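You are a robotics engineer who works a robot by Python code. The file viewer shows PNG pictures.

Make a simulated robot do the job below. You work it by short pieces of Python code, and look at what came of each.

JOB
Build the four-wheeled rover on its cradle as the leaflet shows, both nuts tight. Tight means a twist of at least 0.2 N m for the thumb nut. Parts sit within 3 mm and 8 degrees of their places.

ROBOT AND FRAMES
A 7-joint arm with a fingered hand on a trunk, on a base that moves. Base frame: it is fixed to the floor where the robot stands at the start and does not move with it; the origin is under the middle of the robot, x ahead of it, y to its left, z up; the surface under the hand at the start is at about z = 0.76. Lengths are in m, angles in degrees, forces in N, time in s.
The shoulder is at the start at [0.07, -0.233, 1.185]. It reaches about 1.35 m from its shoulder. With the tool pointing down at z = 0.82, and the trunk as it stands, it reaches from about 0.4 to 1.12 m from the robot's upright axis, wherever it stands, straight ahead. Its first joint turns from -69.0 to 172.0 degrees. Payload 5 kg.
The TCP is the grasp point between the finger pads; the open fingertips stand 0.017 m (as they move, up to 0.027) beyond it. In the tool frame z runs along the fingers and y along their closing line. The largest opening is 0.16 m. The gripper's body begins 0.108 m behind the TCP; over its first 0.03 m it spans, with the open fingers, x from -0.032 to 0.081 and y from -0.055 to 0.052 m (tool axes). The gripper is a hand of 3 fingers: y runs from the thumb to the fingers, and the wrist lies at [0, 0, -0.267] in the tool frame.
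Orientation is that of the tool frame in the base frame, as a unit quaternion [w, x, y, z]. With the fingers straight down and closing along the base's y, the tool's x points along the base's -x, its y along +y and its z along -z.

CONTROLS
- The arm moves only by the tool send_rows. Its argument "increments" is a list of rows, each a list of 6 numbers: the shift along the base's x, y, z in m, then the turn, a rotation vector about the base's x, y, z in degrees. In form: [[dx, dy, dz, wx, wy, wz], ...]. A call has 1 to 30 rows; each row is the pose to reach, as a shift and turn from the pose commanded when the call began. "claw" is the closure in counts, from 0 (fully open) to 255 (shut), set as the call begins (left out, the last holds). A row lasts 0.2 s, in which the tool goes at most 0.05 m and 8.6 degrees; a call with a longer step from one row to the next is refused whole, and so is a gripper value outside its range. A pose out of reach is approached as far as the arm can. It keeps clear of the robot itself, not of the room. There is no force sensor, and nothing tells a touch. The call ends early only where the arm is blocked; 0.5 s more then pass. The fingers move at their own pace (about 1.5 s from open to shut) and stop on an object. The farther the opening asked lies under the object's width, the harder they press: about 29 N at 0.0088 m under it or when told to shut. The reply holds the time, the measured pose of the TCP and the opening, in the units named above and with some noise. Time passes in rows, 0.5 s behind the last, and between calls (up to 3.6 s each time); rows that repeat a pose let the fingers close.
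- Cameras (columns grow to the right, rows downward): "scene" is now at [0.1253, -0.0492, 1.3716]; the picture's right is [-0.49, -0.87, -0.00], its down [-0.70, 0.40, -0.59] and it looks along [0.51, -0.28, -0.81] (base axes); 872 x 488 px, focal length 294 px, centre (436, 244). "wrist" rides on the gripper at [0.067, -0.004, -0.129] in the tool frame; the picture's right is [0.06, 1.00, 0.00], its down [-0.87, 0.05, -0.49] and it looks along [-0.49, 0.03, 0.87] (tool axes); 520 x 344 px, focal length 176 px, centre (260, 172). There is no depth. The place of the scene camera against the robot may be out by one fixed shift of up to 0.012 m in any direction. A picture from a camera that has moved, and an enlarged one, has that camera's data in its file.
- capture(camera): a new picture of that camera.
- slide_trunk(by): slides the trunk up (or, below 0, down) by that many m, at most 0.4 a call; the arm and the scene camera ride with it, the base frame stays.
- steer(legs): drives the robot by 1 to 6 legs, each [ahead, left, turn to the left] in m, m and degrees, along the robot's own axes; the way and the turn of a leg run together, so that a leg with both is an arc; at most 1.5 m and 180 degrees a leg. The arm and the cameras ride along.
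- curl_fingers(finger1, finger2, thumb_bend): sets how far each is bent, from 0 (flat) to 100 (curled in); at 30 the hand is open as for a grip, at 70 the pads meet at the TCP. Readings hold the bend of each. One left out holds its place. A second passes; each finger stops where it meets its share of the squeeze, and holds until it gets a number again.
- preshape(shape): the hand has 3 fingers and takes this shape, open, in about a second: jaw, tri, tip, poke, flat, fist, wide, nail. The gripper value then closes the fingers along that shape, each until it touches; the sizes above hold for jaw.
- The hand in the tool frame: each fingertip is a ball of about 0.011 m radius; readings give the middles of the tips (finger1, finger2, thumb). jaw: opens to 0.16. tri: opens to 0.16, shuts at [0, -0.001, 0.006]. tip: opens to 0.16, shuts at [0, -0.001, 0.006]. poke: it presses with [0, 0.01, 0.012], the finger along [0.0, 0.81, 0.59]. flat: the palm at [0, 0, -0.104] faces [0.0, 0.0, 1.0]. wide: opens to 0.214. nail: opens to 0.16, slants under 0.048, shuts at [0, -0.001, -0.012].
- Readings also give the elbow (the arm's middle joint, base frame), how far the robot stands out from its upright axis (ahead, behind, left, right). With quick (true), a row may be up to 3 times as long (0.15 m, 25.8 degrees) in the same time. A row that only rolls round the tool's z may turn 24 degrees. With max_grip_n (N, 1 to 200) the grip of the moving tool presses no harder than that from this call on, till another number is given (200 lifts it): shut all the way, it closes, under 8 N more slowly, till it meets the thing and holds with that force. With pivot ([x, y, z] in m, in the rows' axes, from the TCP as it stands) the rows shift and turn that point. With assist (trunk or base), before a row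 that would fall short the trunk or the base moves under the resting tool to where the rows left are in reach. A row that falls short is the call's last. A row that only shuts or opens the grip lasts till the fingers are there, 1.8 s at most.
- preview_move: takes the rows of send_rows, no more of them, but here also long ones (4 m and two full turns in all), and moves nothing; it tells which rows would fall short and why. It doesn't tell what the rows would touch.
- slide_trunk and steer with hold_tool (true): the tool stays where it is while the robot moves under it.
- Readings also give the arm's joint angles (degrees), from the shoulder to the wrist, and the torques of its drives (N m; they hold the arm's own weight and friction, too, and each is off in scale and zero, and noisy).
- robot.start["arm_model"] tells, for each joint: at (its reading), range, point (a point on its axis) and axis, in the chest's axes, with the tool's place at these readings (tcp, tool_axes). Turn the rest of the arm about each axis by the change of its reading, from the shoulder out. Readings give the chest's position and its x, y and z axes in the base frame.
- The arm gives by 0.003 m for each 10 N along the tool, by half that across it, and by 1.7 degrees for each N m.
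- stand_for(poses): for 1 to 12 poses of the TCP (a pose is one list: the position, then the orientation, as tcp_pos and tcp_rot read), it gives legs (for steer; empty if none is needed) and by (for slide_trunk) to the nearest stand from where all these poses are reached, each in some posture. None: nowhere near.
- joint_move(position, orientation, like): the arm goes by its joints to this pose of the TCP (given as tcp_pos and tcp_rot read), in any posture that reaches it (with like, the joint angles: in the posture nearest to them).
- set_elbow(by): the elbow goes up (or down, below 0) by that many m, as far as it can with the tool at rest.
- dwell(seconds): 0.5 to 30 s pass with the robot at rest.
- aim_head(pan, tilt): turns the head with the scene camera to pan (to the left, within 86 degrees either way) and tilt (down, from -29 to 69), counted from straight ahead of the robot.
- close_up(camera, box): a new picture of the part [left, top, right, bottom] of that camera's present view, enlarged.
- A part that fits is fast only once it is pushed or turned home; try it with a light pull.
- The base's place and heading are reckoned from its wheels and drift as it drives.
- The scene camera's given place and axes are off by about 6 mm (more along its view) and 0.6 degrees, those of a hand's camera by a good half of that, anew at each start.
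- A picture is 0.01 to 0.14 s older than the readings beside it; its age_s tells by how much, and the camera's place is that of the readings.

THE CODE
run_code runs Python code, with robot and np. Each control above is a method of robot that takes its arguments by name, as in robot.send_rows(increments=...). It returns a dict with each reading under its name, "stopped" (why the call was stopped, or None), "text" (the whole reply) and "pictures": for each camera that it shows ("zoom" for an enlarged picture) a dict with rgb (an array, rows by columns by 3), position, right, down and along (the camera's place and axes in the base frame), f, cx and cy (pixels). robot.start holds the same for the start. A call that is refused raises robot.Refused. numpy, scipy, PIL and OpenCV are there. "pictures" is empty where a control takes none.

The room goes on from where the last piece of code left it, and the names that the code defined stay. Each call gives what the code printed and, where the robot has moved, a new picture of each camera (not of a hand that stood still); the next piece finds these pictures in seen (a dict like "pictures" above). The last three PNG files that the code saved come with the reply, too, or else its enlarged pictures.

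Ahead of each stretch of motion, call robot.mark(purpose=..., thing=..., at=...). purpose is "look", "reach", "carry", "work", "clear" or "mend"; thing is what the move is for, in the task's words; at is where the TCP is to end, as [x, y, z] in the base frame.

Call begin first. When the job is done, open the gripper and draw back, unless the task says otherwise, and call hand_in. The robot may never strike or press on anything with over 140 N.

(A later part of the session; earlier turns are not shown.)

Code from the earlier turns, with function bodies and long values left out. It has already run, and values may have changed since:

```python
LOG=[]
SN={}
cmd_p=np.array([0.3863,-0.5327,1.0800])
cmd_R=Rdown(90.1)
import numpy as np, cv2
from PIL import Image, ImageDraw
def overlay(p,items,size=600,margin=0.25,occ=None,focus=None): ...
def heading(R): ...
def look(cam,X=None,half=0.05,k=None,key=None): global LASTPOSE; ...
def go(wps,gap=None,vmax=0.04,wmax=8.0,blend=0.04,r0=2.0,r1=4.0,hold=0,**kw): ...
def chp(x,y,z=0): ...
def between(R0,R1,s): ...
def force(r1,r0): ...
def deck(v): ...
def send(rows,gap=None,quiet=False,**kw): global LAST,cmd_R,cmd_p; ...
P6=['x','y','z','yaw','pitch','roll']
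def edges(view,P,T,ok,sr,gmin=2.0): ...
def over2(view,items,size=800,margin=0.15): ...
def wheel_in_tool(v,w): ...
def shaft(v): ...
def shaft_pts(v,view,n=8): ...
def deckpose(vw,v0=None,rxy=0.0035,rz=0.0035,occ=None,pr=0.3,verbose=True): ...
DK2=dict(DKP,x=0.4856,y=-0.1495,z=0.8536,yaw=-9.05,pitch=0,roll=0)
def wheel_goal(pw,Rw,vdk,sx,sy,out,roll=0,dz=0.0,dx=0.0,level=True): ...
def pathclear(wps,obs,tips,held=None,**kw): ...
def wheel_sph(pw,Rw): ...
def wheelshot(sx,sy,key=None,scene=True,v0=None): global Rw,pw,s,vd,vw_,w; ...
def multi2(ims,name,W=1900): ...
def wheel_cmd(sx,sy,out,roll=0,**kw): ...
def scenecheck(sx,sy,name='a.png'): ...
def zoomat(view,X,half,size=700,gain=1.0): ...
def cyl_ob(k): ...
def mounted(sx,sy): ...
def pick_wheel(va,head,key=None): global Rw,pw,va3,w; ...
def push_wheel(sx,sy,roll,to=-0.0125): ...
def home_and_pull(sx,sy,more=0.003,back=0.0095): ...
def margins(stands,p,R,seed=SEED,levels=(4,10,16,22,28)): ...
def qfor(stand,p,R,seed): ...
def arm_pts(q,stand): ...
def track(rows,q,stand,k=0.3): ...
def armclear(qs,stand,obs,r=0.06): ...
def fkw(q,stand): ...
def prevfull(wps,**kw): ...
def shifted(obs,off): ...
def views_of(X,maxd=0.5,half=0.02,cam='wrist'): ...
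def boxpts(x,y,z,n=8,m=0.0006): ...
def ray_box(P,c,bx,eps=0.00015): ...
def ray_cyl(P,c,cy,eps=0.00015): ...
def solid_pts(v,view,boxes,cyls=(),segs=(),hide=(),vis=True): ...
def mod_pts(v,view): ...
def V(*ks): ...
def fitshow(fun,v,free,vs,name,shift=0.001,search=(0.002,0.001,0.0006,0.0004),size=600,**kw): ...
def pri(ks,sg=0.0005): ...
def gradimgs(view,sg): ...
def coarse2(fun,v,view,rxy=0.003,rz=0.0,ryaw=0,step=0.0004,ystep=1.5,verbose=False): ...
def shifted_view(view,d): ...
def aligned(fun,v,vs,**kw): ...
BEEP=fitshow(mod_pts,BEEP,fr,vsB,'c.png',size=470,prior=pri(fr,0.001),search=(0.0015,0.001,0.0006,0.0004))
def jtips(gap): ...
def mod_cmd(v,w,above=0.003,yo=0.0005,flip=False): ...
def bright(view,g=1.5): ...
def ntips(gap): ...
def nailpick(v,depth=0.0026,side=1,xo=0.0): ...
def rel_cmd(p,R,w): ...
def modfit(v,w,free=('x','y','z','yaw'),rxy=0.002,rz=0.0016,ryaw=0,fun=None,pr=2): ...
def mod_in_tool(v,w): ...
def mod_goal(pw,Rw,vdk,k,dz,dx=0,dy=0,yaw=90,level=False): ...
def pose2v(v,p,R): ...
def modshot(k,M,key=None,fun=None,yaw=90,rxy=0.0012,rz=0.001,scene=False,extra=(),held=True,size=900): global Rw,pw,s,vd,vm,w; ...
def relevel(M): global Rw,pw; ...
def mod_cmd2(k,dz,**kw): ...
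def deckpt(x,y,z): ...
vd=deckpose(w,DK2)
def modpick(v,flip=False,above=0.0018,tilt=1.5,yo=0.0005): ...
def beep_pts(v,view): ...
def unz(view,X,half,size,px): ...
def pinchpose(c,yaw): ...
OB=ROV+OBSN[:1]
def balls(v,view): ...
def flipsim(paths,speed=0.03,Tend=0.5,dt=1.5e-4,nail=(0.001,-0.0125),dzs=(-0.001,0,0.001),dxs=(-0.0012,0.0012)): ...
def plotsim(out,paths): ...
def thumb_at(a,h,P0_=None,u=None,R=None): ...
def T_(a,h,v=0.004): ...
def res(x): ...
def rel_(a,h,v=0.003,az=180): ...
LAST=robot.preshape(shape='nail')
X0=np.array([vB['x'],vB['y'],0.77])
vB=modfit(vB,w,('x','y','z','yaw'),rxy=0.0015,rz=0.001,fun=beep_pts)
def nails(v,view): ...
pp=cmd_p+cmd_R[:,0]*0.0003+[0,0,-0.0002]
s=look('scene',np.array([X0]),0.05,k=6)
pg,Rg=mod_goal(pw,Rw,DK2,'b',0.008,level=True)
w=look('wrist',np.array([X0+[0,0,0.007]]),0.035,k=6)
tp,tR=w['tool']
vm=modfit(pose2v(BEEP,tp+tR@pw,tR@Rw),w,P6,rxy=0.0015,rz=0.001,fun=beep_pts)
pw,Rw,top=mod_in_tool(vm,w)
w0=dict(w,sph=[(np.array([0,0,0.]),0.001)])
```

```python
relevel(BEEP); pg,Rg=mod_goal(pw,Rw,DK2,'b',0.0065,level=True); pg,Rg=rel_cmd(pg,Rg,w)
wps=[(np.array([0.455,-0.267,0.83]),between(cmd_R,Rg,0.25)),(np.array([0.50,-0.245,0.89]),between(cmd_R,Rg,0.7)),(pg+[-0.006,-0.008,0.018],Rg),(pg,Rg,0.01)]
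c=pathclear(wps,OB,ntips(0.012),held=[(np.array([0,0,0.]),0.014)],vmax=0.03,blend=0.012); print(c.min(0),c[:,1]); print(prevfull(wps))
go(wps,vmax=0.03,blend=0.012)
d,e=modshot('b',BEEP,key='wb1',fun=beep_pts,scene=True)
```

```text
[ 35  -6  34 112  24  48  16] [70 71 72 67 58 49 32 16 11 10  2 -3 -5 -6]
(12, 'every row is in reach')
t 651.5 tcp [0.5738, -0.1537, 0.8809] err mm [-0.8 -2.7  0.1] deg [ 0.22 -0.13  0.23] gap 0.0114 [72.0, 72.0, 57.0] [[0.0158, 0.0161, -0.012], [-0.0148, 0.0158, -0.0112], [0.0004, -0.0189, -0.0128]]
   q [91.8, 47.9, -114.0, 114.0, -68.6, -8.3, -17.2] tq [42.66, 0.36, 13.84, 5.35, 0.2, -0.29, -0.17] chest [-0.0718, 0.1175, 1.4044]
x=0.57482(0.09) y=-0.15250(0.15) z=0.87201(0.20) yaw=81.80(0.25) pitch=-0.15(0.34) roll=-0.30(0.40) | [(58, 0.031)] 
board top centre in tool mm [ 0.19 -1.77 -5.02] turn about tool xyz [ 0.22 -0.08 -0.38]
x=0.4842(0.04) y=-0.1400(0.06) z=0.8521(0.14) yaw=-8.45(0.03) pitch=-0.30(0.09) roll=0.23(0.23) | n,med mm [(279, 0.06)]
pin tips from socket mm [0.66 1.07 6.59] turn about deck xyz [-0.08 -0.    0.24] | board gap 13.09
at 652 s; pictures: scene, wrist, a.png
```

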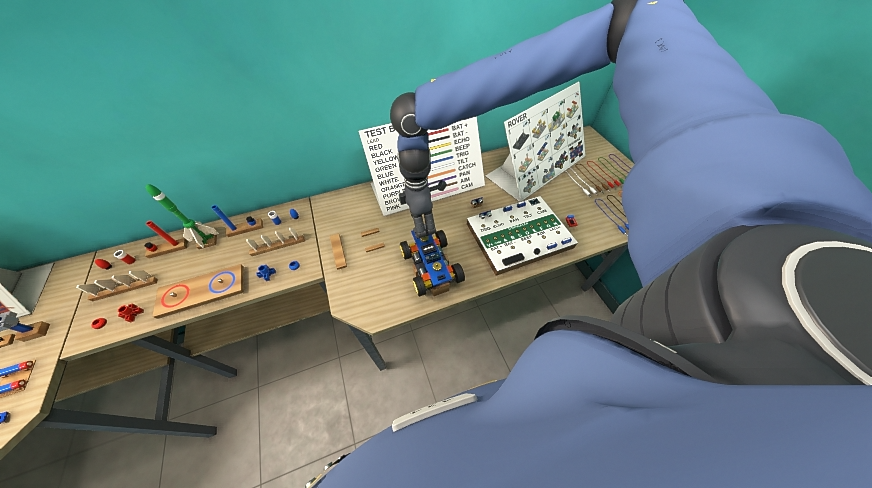

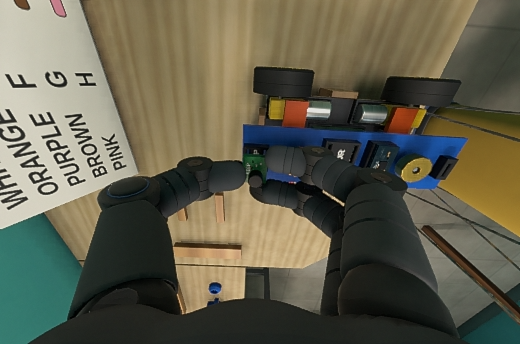

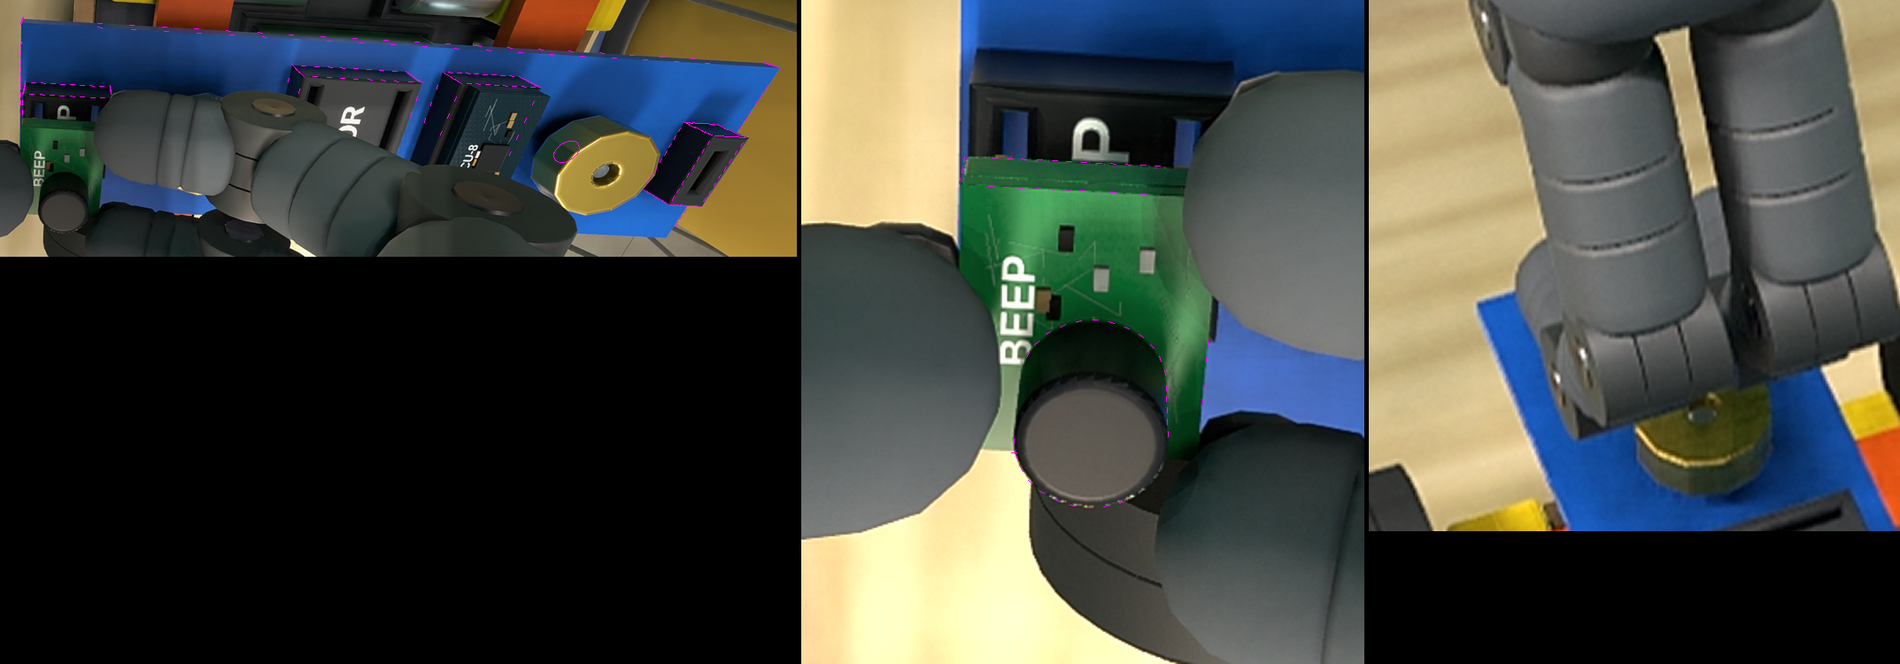

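```python
relevel(BEEP); p,R=mod_cmd2('b',0.0012); print((p-cmd_p)*1000)
go([(p+[0,0,0.002],R),(p,R)],vmax=0.003,blend=0.001,r1=2)
R0b=LAST
d,e=modshot('b',BEEP,key='wb2',fun=beep_pts)
multi2([overlay(w,[(deck,vd)],size=900,margin=0.05),zoomat(w,chp(0.091,0,0.0)*[1,1,0]+[0,0,0.870],0.022,900,1.8)],'a.png')
```

```text
[-0.7138 -0.9179 -5.3929]
t 652.7 tcp [0.5737, -0.1523, 0.8752] err mm [-0.2 -0.4 -0.2] deg [ 0.28 -0.22  0.47] gap 0.0114 [72.0, 72.0, 57.0] [[0.0158, 0.0161, -0.012], [-0.0148, 0.0158, -0.0112], [0.0004, -0.0189, -0.0128]]
   q [91.4, 47.8, -114.1, 113.7, -68.3, -8.7, -17.4] tq [42.81, -0.01, 14.93, 3.99, 0.44, -0.5, -0.13] chest [-0.072, 0.1173, 1.4044]
x=0.57545(0.09) y=-0.15182(0.12) z=0.86742(0.17) yaw=81.45(0.22) pitch=-0.46(0.28) roll=-0.20(0.39) | [(54, 0.019)] 
board top centre in tool mm [ 0.15 -1.75 -4.97] turn about tool xyz [ 0.08 -0.26 -0.05]
x=0.4856(0.04) y=-0.1385(0.06) z=0.8528(0.14) yaw=-8.45(0.03) pitch=-0.32(0.09) roll=0.26(0.23) | n,med mm [(266, 0.05)]
pin tips from socket mm [-0.08  0.04  1.24] turn about deck xyz [ 0.2   0.12 -0.11] | board gap 7.74
at 653 s; pictures: scene, wrist, a.png
```

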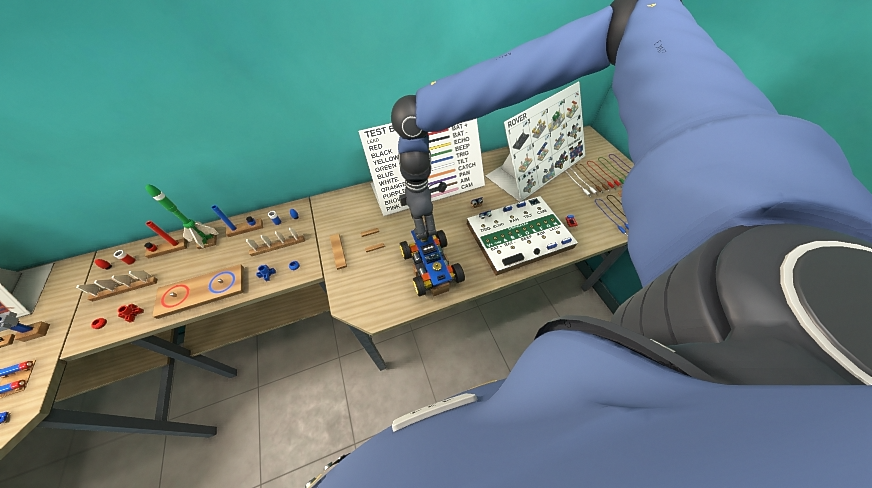

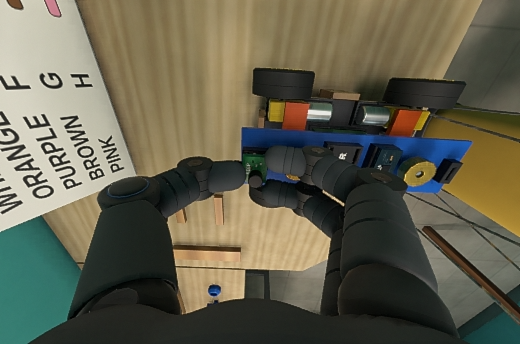

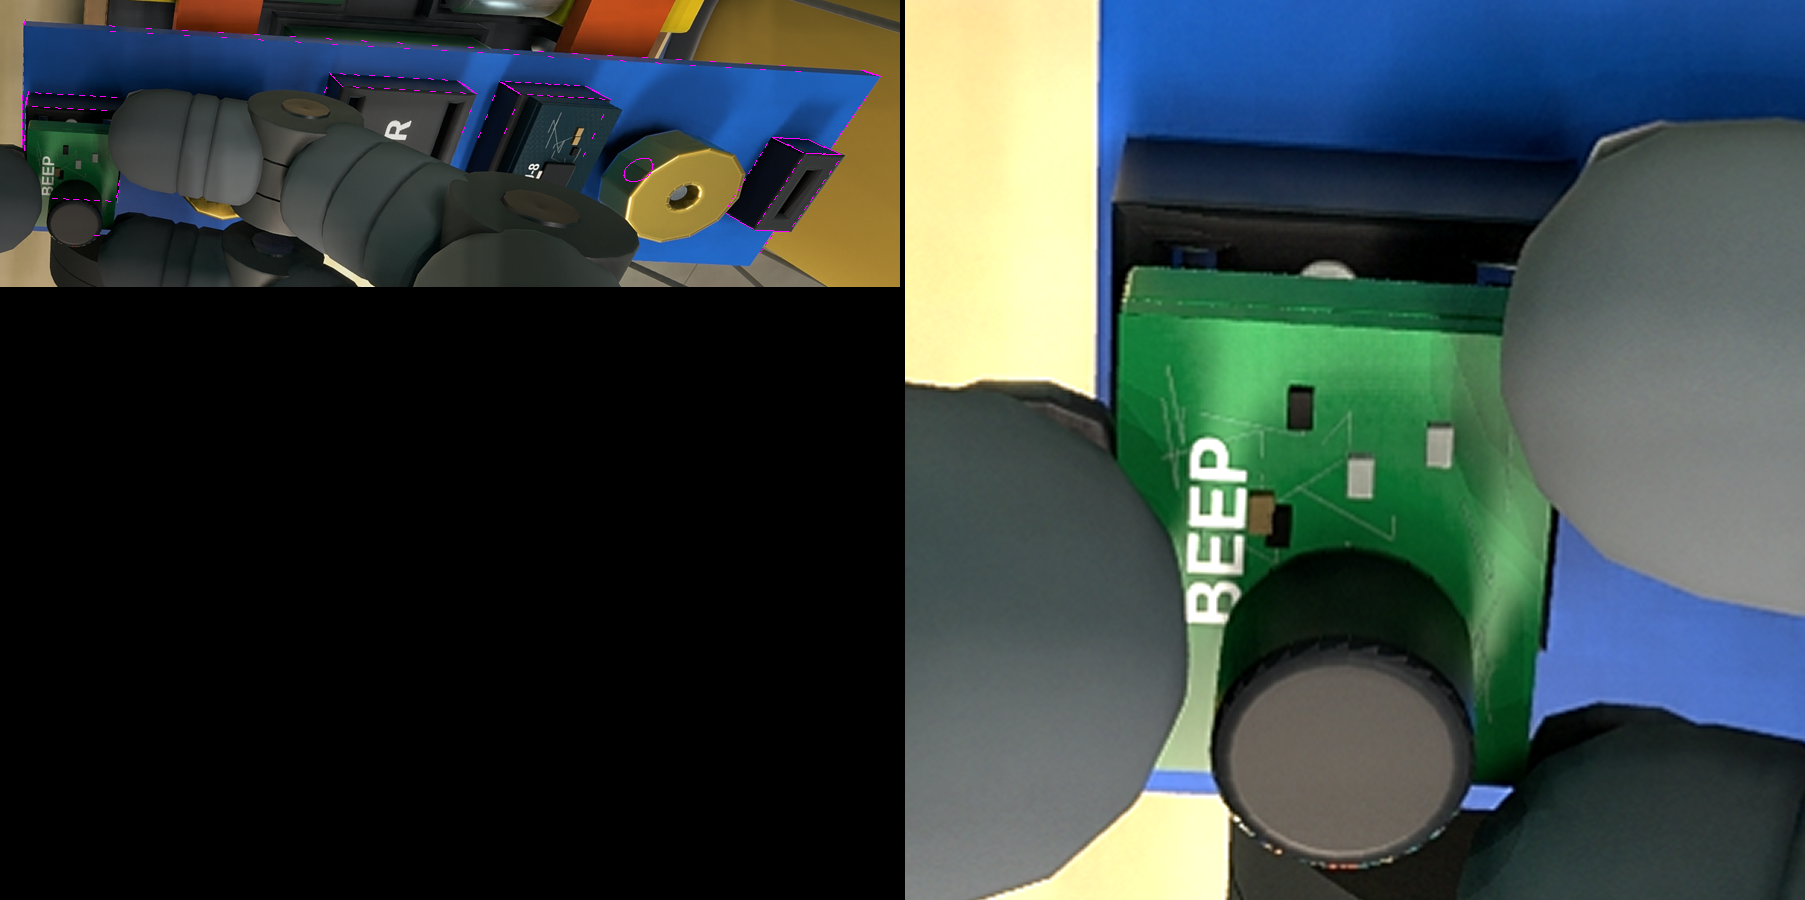

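```python
for k_,v_ in list(globals().items()):
    if isinstance(v_,dict) and 'x' in v_ and 'yaw' in v_ and k_.upper().startswith(('CR','CH','DK')): print(k_,{a:round(float(b),4) for a,b in v_.items() if np.isscalar(b)})
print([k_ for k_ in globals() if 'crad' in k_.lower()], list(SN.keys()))
w1=look('wrist',np.array([chp(a,b,-0.04) for a in(-0.1,0.104) for b in(-0.08,0.0)]),0.02,k=3)
s=look('scene',np.array([chp(0,0,0)]),0.14,k=5)
multi2([Image.fromarray(bright(w1)['rgb']),zoomat(s,chp(0,0,-0.01),0.13,800,1.3)],'a.png')
```

```text
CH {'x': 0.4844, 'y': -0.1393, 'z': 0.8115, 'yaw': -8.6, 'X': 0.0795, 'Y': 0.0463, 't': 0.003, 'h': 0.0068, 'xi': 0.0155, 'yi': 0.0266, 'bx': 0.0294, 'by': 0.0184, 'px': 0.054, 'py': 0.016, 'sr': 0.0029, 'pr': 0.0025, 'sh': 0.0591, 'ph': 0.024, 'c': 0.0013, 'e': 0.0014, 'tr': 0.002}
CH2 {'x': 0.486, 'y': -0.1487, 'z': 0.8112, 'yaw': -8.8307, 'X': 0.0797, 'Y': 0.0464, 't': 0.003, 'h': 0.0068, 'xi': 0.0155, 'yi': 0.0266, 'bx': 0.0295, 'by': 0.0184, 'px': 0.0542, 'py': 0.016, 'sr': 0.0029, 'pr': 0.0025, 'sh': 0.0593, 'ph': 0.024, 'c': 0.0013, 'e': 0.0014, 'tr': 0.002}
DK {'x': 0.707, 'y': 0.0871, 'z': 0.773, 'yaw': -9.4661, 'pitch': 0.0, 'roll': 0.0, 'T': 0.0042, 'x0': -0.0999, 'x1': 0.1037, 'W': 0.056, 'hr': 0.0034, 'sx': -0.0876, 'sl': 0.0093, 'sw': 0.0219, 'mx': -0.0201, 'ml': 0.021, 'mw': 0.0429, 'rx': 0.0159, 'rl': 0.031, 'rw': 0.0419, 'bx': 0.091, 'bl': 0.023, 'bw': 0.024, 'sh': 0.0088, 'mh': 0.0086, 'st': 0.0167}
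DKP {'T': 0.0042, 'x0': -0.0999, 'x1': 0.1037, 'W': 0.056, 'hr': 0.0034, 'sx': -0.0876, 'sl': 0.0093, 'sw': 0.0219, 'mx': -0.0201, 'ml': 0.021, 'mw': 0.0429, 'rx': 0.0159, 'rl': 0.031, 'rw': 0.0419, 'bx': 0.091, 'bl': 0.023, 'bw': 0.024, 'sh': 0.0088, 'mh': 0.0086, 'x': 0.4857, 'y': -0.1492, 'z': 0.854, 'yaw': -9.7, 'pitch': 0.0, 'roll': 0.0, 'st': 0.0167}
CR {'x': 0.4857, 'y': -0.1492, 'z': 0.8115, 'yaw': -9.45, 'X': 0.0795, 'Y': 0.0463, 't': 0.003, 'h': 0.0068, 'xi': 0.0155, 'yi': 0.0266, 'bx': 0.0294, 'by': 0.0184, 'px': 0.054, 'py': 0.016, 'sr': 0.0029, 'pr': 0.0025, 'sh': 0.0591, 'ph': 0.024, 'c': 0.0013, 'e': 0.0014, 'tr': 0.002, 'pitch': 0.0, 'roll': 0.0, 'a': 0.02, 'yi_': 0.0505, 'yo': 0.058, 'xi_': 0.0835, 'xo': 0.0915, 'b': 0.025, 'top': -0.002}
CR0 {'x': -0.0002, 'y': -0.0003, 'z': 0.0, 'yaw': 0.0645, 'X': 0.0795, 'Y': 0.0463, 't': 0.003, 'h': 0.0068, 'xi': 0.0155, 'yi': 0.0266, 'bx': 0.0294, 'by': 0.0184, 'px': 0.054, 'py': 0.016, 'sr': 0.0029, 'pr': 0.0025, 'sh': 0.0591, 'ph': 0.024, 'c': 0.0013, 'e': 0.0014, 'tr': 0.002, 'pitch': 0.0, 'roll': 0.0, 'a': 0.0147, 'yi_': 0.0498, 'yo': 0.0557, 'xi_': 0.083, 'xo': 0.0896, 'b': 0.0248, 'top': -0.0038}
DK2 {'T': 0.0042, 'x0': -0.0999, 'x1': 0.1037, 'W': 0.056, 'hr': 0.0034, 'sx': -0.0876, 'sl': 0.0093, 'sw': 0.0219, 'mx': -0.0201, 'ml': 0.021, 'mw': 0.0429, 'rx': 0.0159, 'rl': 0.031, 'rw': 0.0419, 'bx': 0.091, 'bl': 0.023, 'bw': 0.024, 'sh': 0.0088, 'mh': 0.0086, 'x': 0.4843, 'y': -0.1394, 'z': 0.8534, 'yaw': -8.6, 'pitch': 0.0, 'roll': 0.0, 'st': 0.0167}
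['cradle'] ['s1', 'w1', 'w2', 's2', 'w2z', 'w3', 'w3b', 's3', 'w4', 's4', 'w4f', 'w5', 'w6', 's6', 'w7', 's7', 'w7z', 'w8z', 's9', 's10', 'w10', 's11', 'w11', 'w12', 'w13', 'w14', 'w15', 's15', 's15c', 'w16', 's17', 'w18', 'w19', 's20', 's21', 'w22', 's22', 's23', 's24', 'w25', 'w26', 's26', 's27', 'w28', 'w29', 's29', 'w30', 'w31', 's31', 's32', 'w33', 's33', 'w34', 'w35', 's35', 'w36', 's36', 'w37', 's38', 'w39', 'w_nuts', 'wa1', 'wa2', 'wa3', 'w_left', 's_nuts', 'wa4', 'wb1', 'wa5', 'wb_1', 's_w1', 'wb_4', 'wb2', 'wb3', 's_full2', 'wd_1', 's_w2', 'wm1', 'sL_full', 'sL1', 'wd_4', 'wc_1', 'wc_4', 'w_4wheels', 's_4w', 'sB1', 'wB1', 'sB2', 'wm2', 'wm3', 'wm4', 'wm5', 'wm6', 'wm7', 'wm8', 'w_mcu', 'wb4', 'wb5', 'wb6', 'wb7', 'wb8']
at 653 s; pictures: a.png
```

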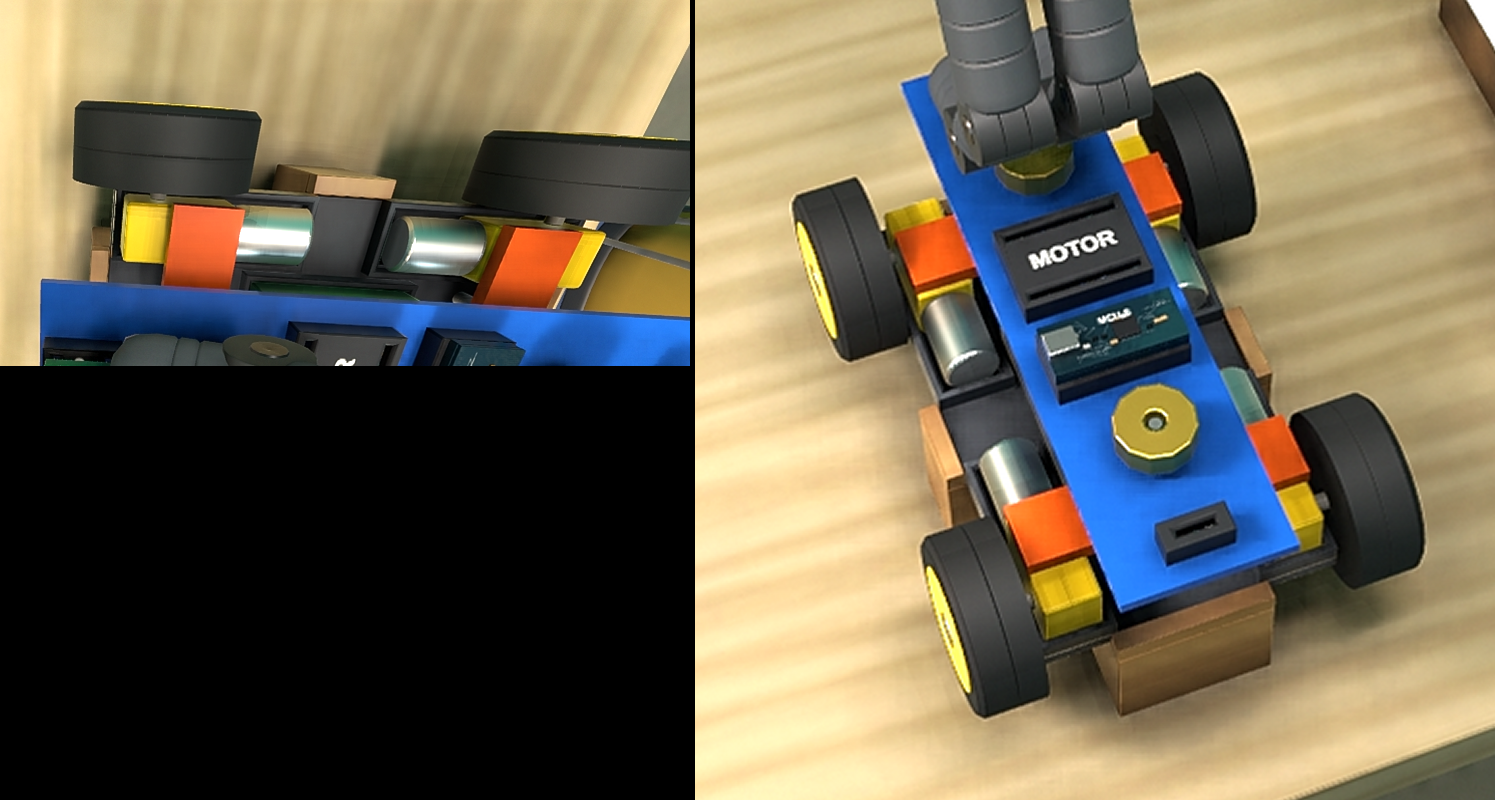

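```python
robot.mark(purpose='work',thing='BEEP module',at=[float(x) for x in cmd_p+[0,0,-0.0077]])
R0b=LAST
go([(cmd_p+[0,0,-0.0055],cmd_R)],vmax=0.0015,r0=1,r1=1.5,gap=0.002,max_grip_n=10)
print(force(LAST,R0b))
d,e=modshot('b',BEEP,key='wbb3',fun=beep_pts,scene=True)
```

```text
t 653.7 tcp [0.5733, -0.1539, 0.8719] err mm [-0.6 -2.   2. ] deg [ 0.13 -0.04  0.24] gap 0.0113 [72.0, 72.0, 57.0] [[0.0158, 0.0161, -0.012], [-0.0147, 0.0161, -0.0107], [0.0004, -0.0189, -0.0128]]
   q [91.1, 47.7, -114.1, 113.4, -68.3, -8.7, -17.3] tq [39.69, -0.25, 11.97, 3.78, 0.3, -0.57, -0.21] chest [-0.0716, 0.1187, 1.4053]
[ 0.12  0.32  6.27  0.05  0.05 -0.08]
x=0.57466(0.09) y=-0.15280(0.11) z=0.86505(0.15) yaw=81.42(0.22) pitch=-0.74(0.29) roll=0.72(0.43) | [(61, 0.019)] 
board top centre in tool mm [ 0.17 -1.84 -5.08] turn about tool xyz [-0.77 -0.7  -0.2 ]
x=0.4848(0.04) y=-0.1397(0.06) z=0.8531(0.14) yaw=-8.34(0.03) pitch=-0.38(0.09) roll=0.37(0.25) | n,med mm [(258, 0.04)]
pin tips from socket mm [-0.1   0.11 -1.48] turn about deck xyz [ 0.38  1.1  -0.25] | board gap 5.02
at 654 s; pictures: scene, wrist, a.png
```

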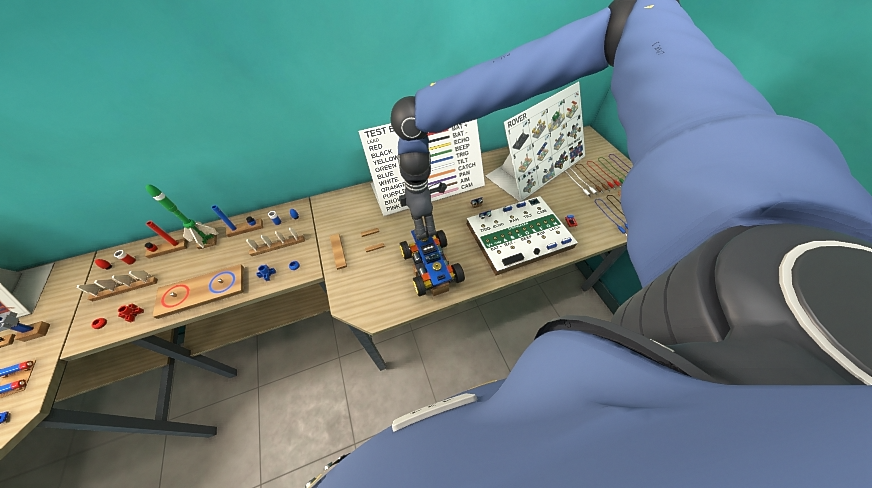

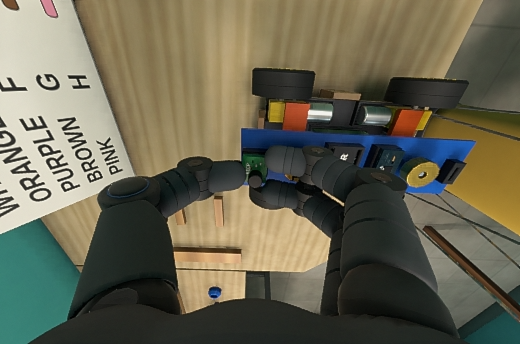

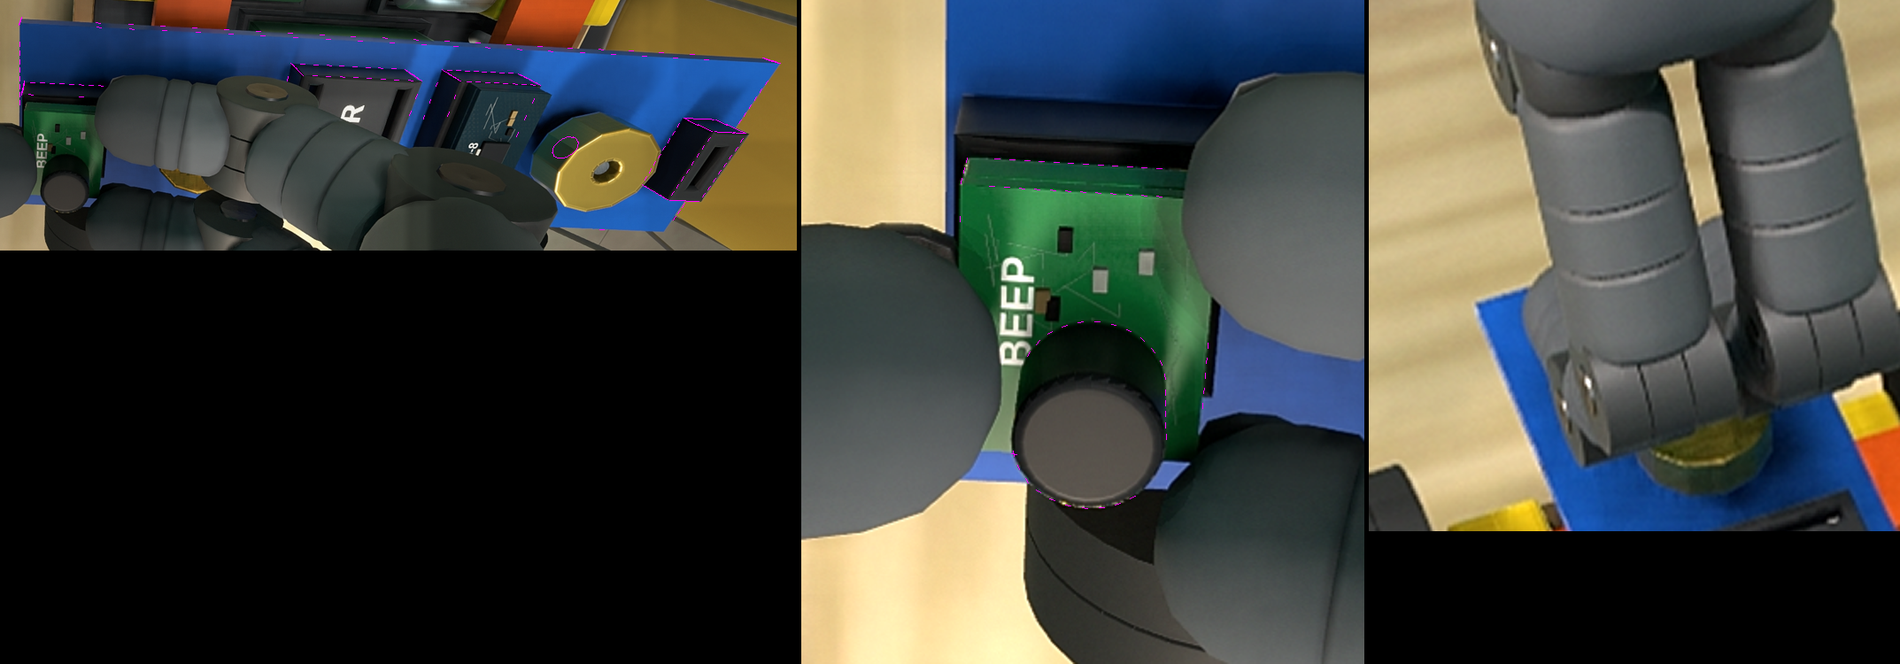

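```python
go([(cmd_p+[0,0,-0.0035],cmd_R)],vmax=0.0012,r0=1,r1=1.5)
print(force(LAST,R0b))
d,e=modshot('b',BEEP,key='wbb4',fun=beep_pts,scene=True)
```

```text
t 655.0 tcp [0.574, -0.1546, 0.8689] err mm [ 0.1 -2.7  2.5] deg [ 0.13 -0.04  0.24] gap 0.012 [72.0, 72.0, 57.0] [[0.0158, 0.0161, -0.012], [-0.0147, 0.0161, -0.0107], [0.0004, -0.0189, -0.0128]]
   q [90.8, 47.6, -114.1, 113.2, -68.1, -8.8, -17.4] tq [39.35, -0.24, 11.22, 3.72, 0.33, -0.92, -0.06] chest [-0.0718, 0.1187, 1.4052]
[-0.11  0.4   7.94  0.16  0.27  0.05]
x=0.57417(0.09) y=-0.15251(0.11) z=0.86300(0.16) yaw=81.28(0.21) pitch=-0.62(0.30) roll=0.71(0.41) | [(59, 0.017)] 
board top centre in tool mm [ 0.1  -1.86 -5.19] turn about tool xyz [-0.68 -0.55 -0.27]
x=0.4844(0.04) y=-0.1391(0.06) z=0.8539(0.14) yaw=-8.54(0.03) pitch=-0.29(0.09) roll=0.29(0.25) | n,med mm [(255, 0.05)]
pin tips from socket mm [-0.16  0.11 -4.26] turn about deck xyz [ 0.33  1.   -0.18] | board gap 2.24
at 655 s; pictures: scene, wrist, a.png
```

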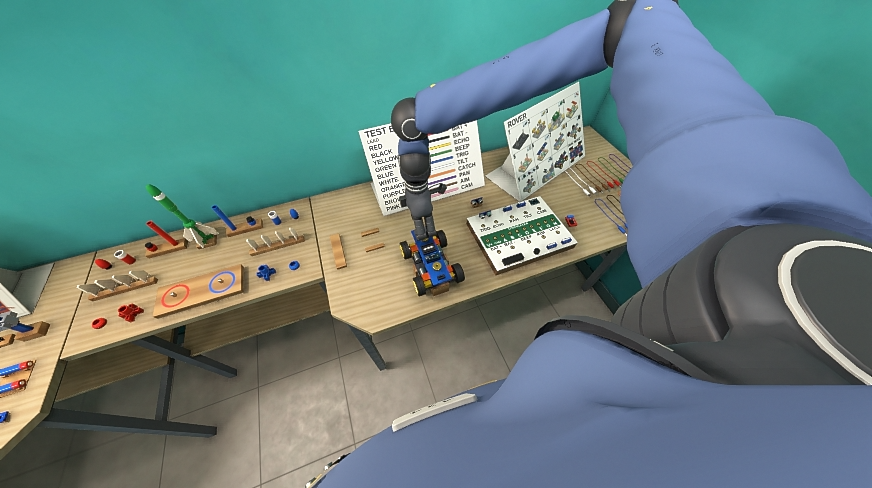

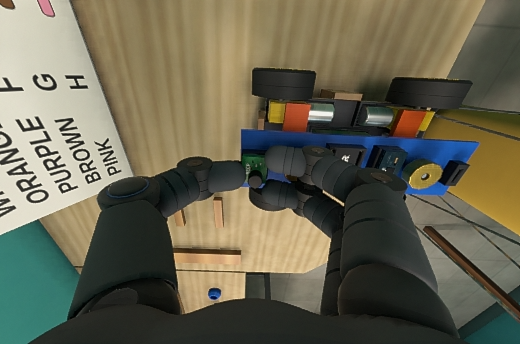

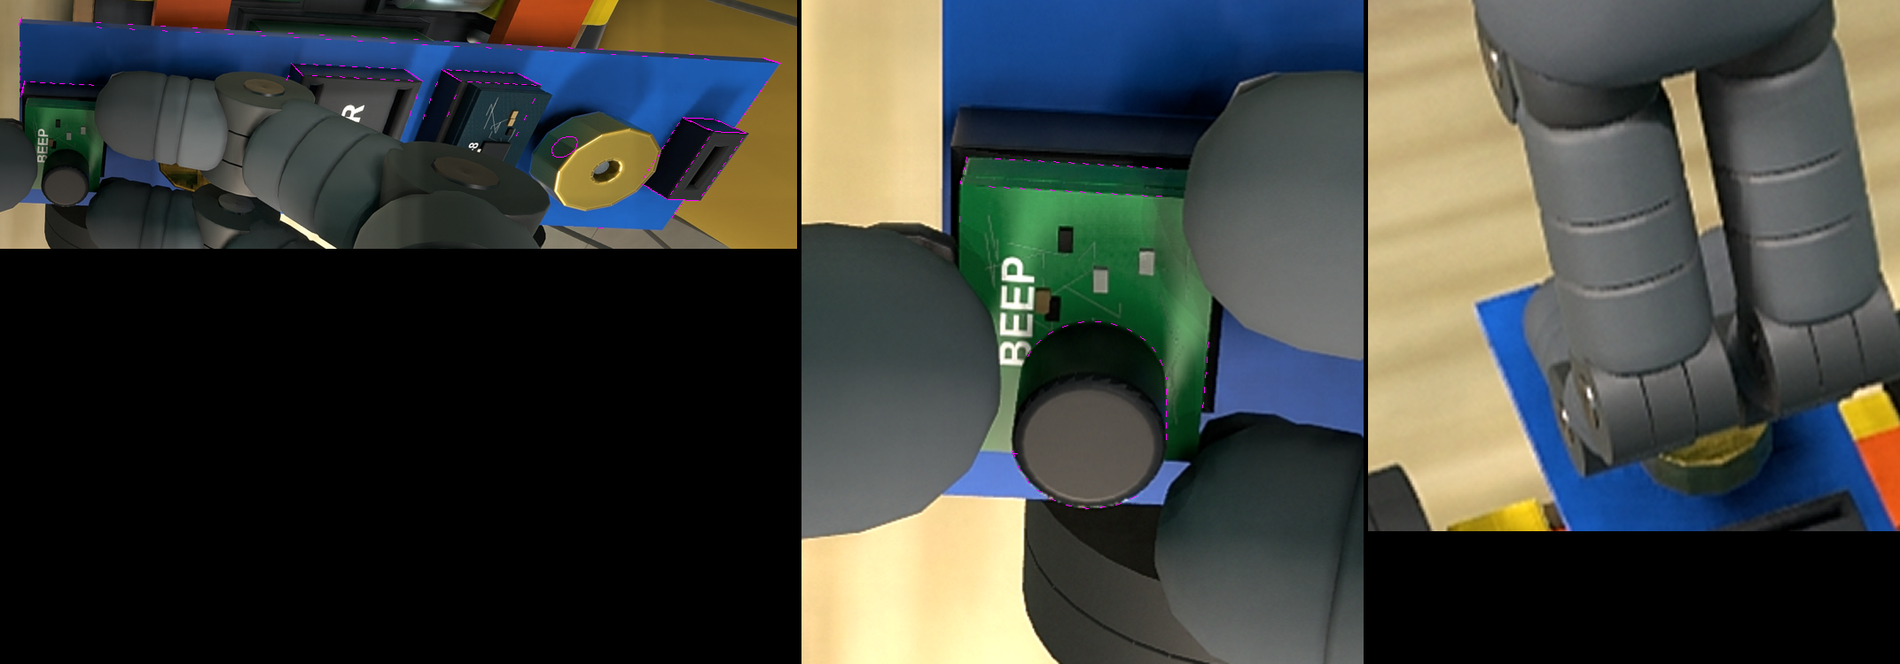

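```python
go([(cmd_p+[0,0,-0.0042],cmd_R)],vmax=0.0012,r0=1,r1=1.5)
print(force(LAST,R0b))
d,e=modshot('b',BEEP,key='wbb5',fun=beep_pts,scene=True)
```

```text
t 656.0 tcp [0.5736, -0.153, 0.8666] err mm [-0.3 -1.1  4.4] deg [ 0.13 -0.04  0.24] gap 0.0127 [72.0, 72.0, 57.0] [[0.0158, 0.0161, -0.012], [-0.0147, 0.0161, -0.0107], [-0.0005, -0.0188, -0.0142]]
   q [90.6, 47.5, -114.1, 112.9, -68.0, -8.9, -17.6] tq [35.86, -0.16, 9.64, 2.94, 0.58, -0.82, -0.17] chest [-0.0733, 0.1184, 1.4047]
[-0.98  0.14 13.62  0.04  0.08 -0.04]
x=0.57490(0.09) y=-0.15208(0.11) z=0.85946(0.14) yaw=81.86(0.22) pitch=-0.87(0.30) roll=1.09(0.43) | [(60, 0.021)] 
board top centre in tool mm [-0.25 -1.74 -4.61] turn about tool xyz [-1.09 -0.85 -0.8 ]
x=0.4852(0.04) y=-0.1392(0.05) z=0.8532(0.13) yaw=-8.52(0.03) pitch=-0.24(0.09) roll=0.35(0.23) | n,med mm [(252, 0.05)]
pin tips from socket mm [-0.34  0.57 -7.02] turn about deck xyz [0.52 1.33 0.38] | board gap -0.52
at 656 s; pictures: scene, wrist, a.png
```

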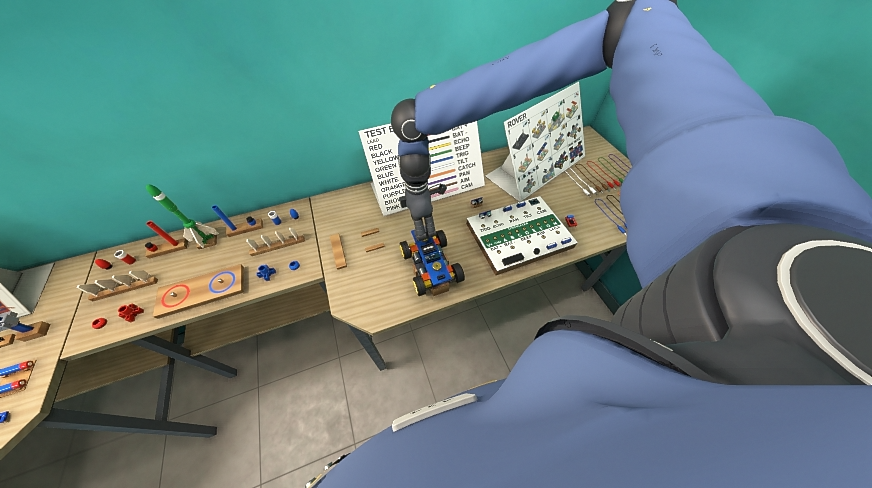

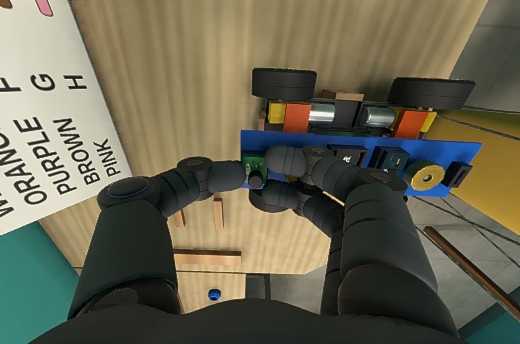

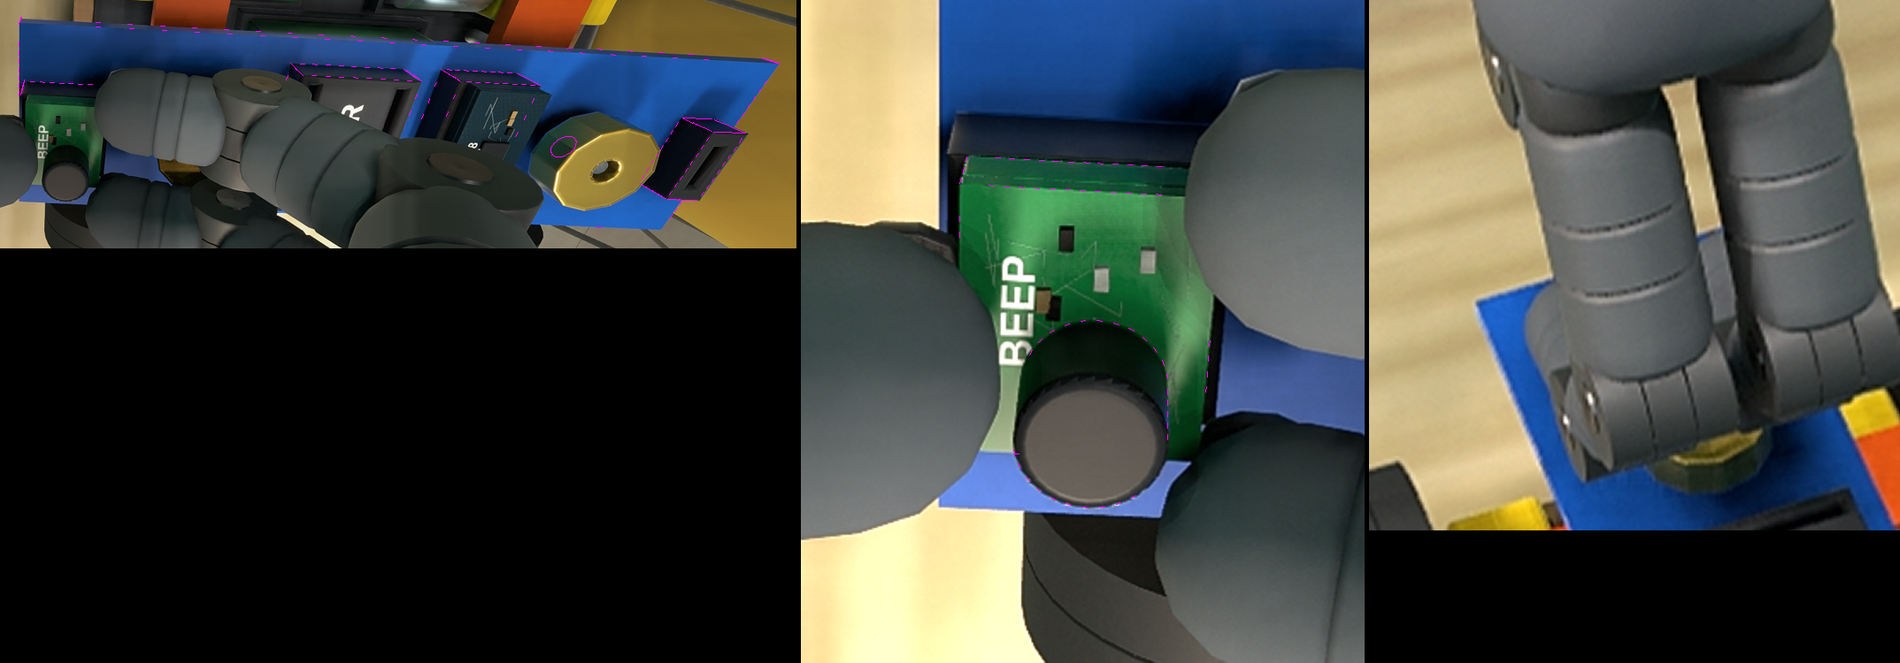

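```python
go([(cmd_p+[-0.0003,0,-0.0014],cmd_R)],vmax=0.001,r0=1,r1=1)
print(force(LAST,R0b))
d,e=modshot('b',BEEP,key='wbb6',fun=beep_pts)
zerr=w['tool'][0][2]-cmd_p[2]; print('z err',zerr)
```

```text
t 656.7 tcp [0.5734, -0.1529, 0.8663] err mm [-0.2 -1.   5.5] deg [ 0.13 -0.04  0.24] gap 0.0128 [72.0, 72.0, 57.0] [[0.0158, 0.0161, -0.012], [-0.0147, 0.0161, -0.0107], [-0.0002, -0.0199, -0.0138]]
   q [90.6, 47.5, -114.1, 112.9, -68.0, -8.9, -17.6] tq [32.77, -1.28, 9.08, 3.84, 0.97, -0.55, -0.18] chest [-0.0733, 0.1182, 1.4047]
[-0.13 -1.68 16.89  0.14  0.17 -0.06]
x=0.57482(0.07) y=-0.15218(0.10) z=0.85963(0.14) yaw=81.71(0.19) pitch=-0.50(0.26) roll=0.69(0.32) | [(67, 0.018)] 
board top centre in tool mm [-0.15 -1.74 -5.  ] turn about tool xyz [-0.64 -0.49 -0.62]
x=0.4851(0.04) y=-0.1392(0.05) z=0.8533(0.13) yaw=-8.50(0.03) pitch=-0.24(0.09) roll=0.31(0.22) | n,med mm [(257, 0.05)]
pin tips from socket mm [-0.29  0.42 -6.86] turn about deck xyz [0.19 0.93 0.21] | board gap -0.36
z err 0.005796302023661437
at 657 s; pictures: scene, wrist, a.png
```

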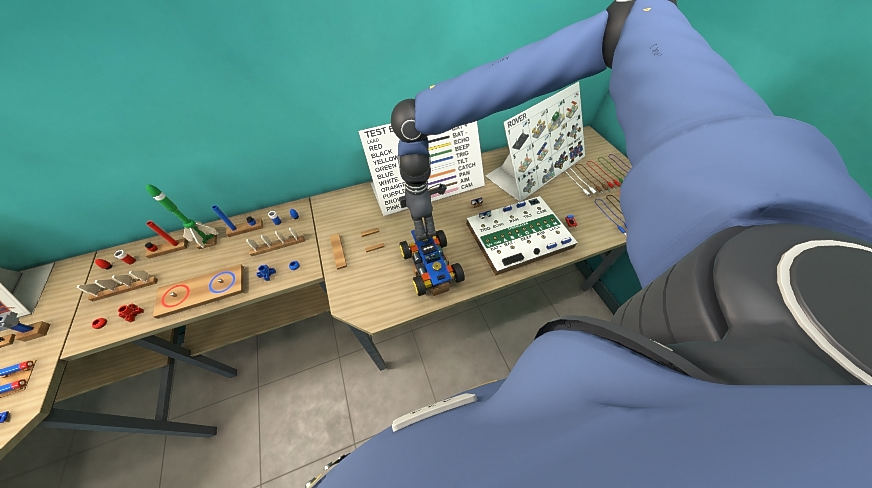

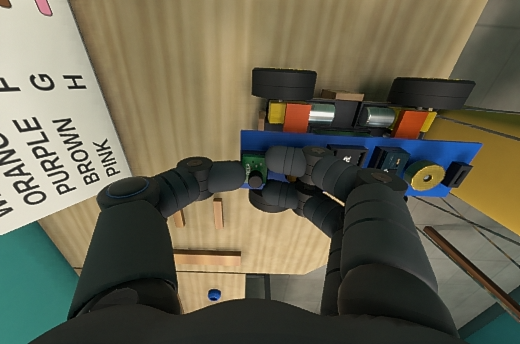

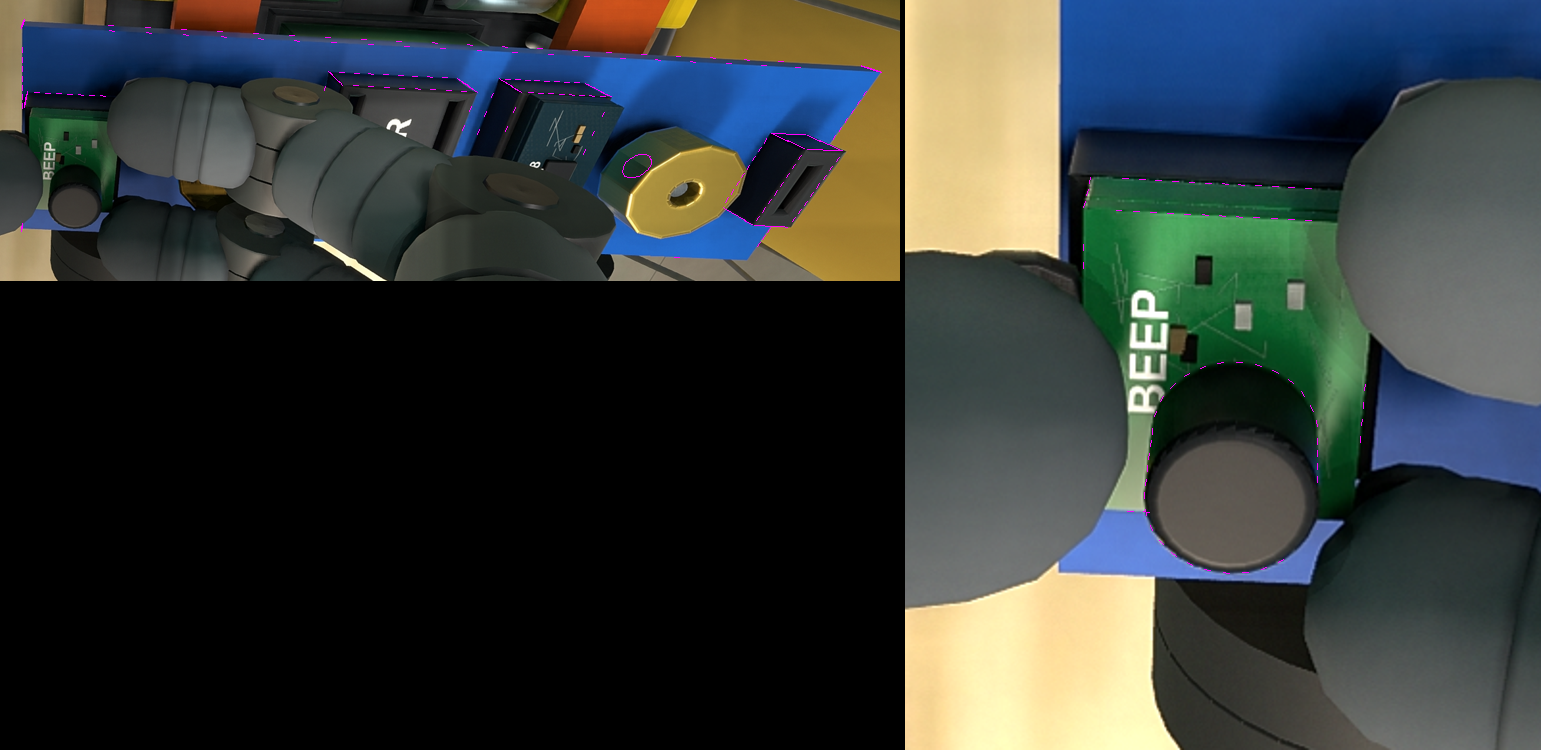

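```python
go([(cmd_p+[0.0003,0,0.0072],cmd_R)],vmax=0.002,r0=1,r1=1.5)
print(force(LAST,R0b))
d,e=modshot('b',BEEP,key='wbb7',fun=beep_pts)
print('z err',w['tool'][0][2]-cmd_p[2])
```

```text
t 657.8 tcp [0.5733, -0.153, 0.867] err mm [-0.6 -1.1 -1. ] deg [ 0.13 -0.04  0.24] gap 0.0116 [72.0, 72.0, 57.0] [[0.0158, 0.0161, -0.012], [-0.0147, 0.0161, -0.0107], [-0.0002, -0.0189, -0.0129]]
   q [90.6, 47.6, -114.0, 113.2, -68.2, -9.0, -17.4] tq [42.03, 0.17, 12.94, 5.39, 0.01, -0.22, -0.06] chest [-0.0718, 0.1181, 1.4039]
[2.6  0.23 1.04 0.1  0.25 0.05]
x=0.57471(0.08) y=-0.15212(0.10) z=0.85967(0.14) yaw=81.80(0.20) pitch=-0.58(0.30) roll=0.72(0.35) | [(61, 0.019)] 
board top centre in tool mm [-0.23 -1.79 -4.45] turn about tool xyz [-0.68 -0.58 -0.71]
x=0.4851(0.04) y=-0.1391(0.05) z=0.8533(0.13) yaw=-8.54(0.03) pitch=-0.24(0.09) roll=0.38(0.23) | n,med mm [(260, 0.05)]
pin tips from socket mm [-0.34  0.49 -6.91] turn about deck xyz [0.19 0.97 0.33] | board gap -0.41
z err -0.0008150308758384517
at 658 s; pictures: scene, wrist, a.png
```

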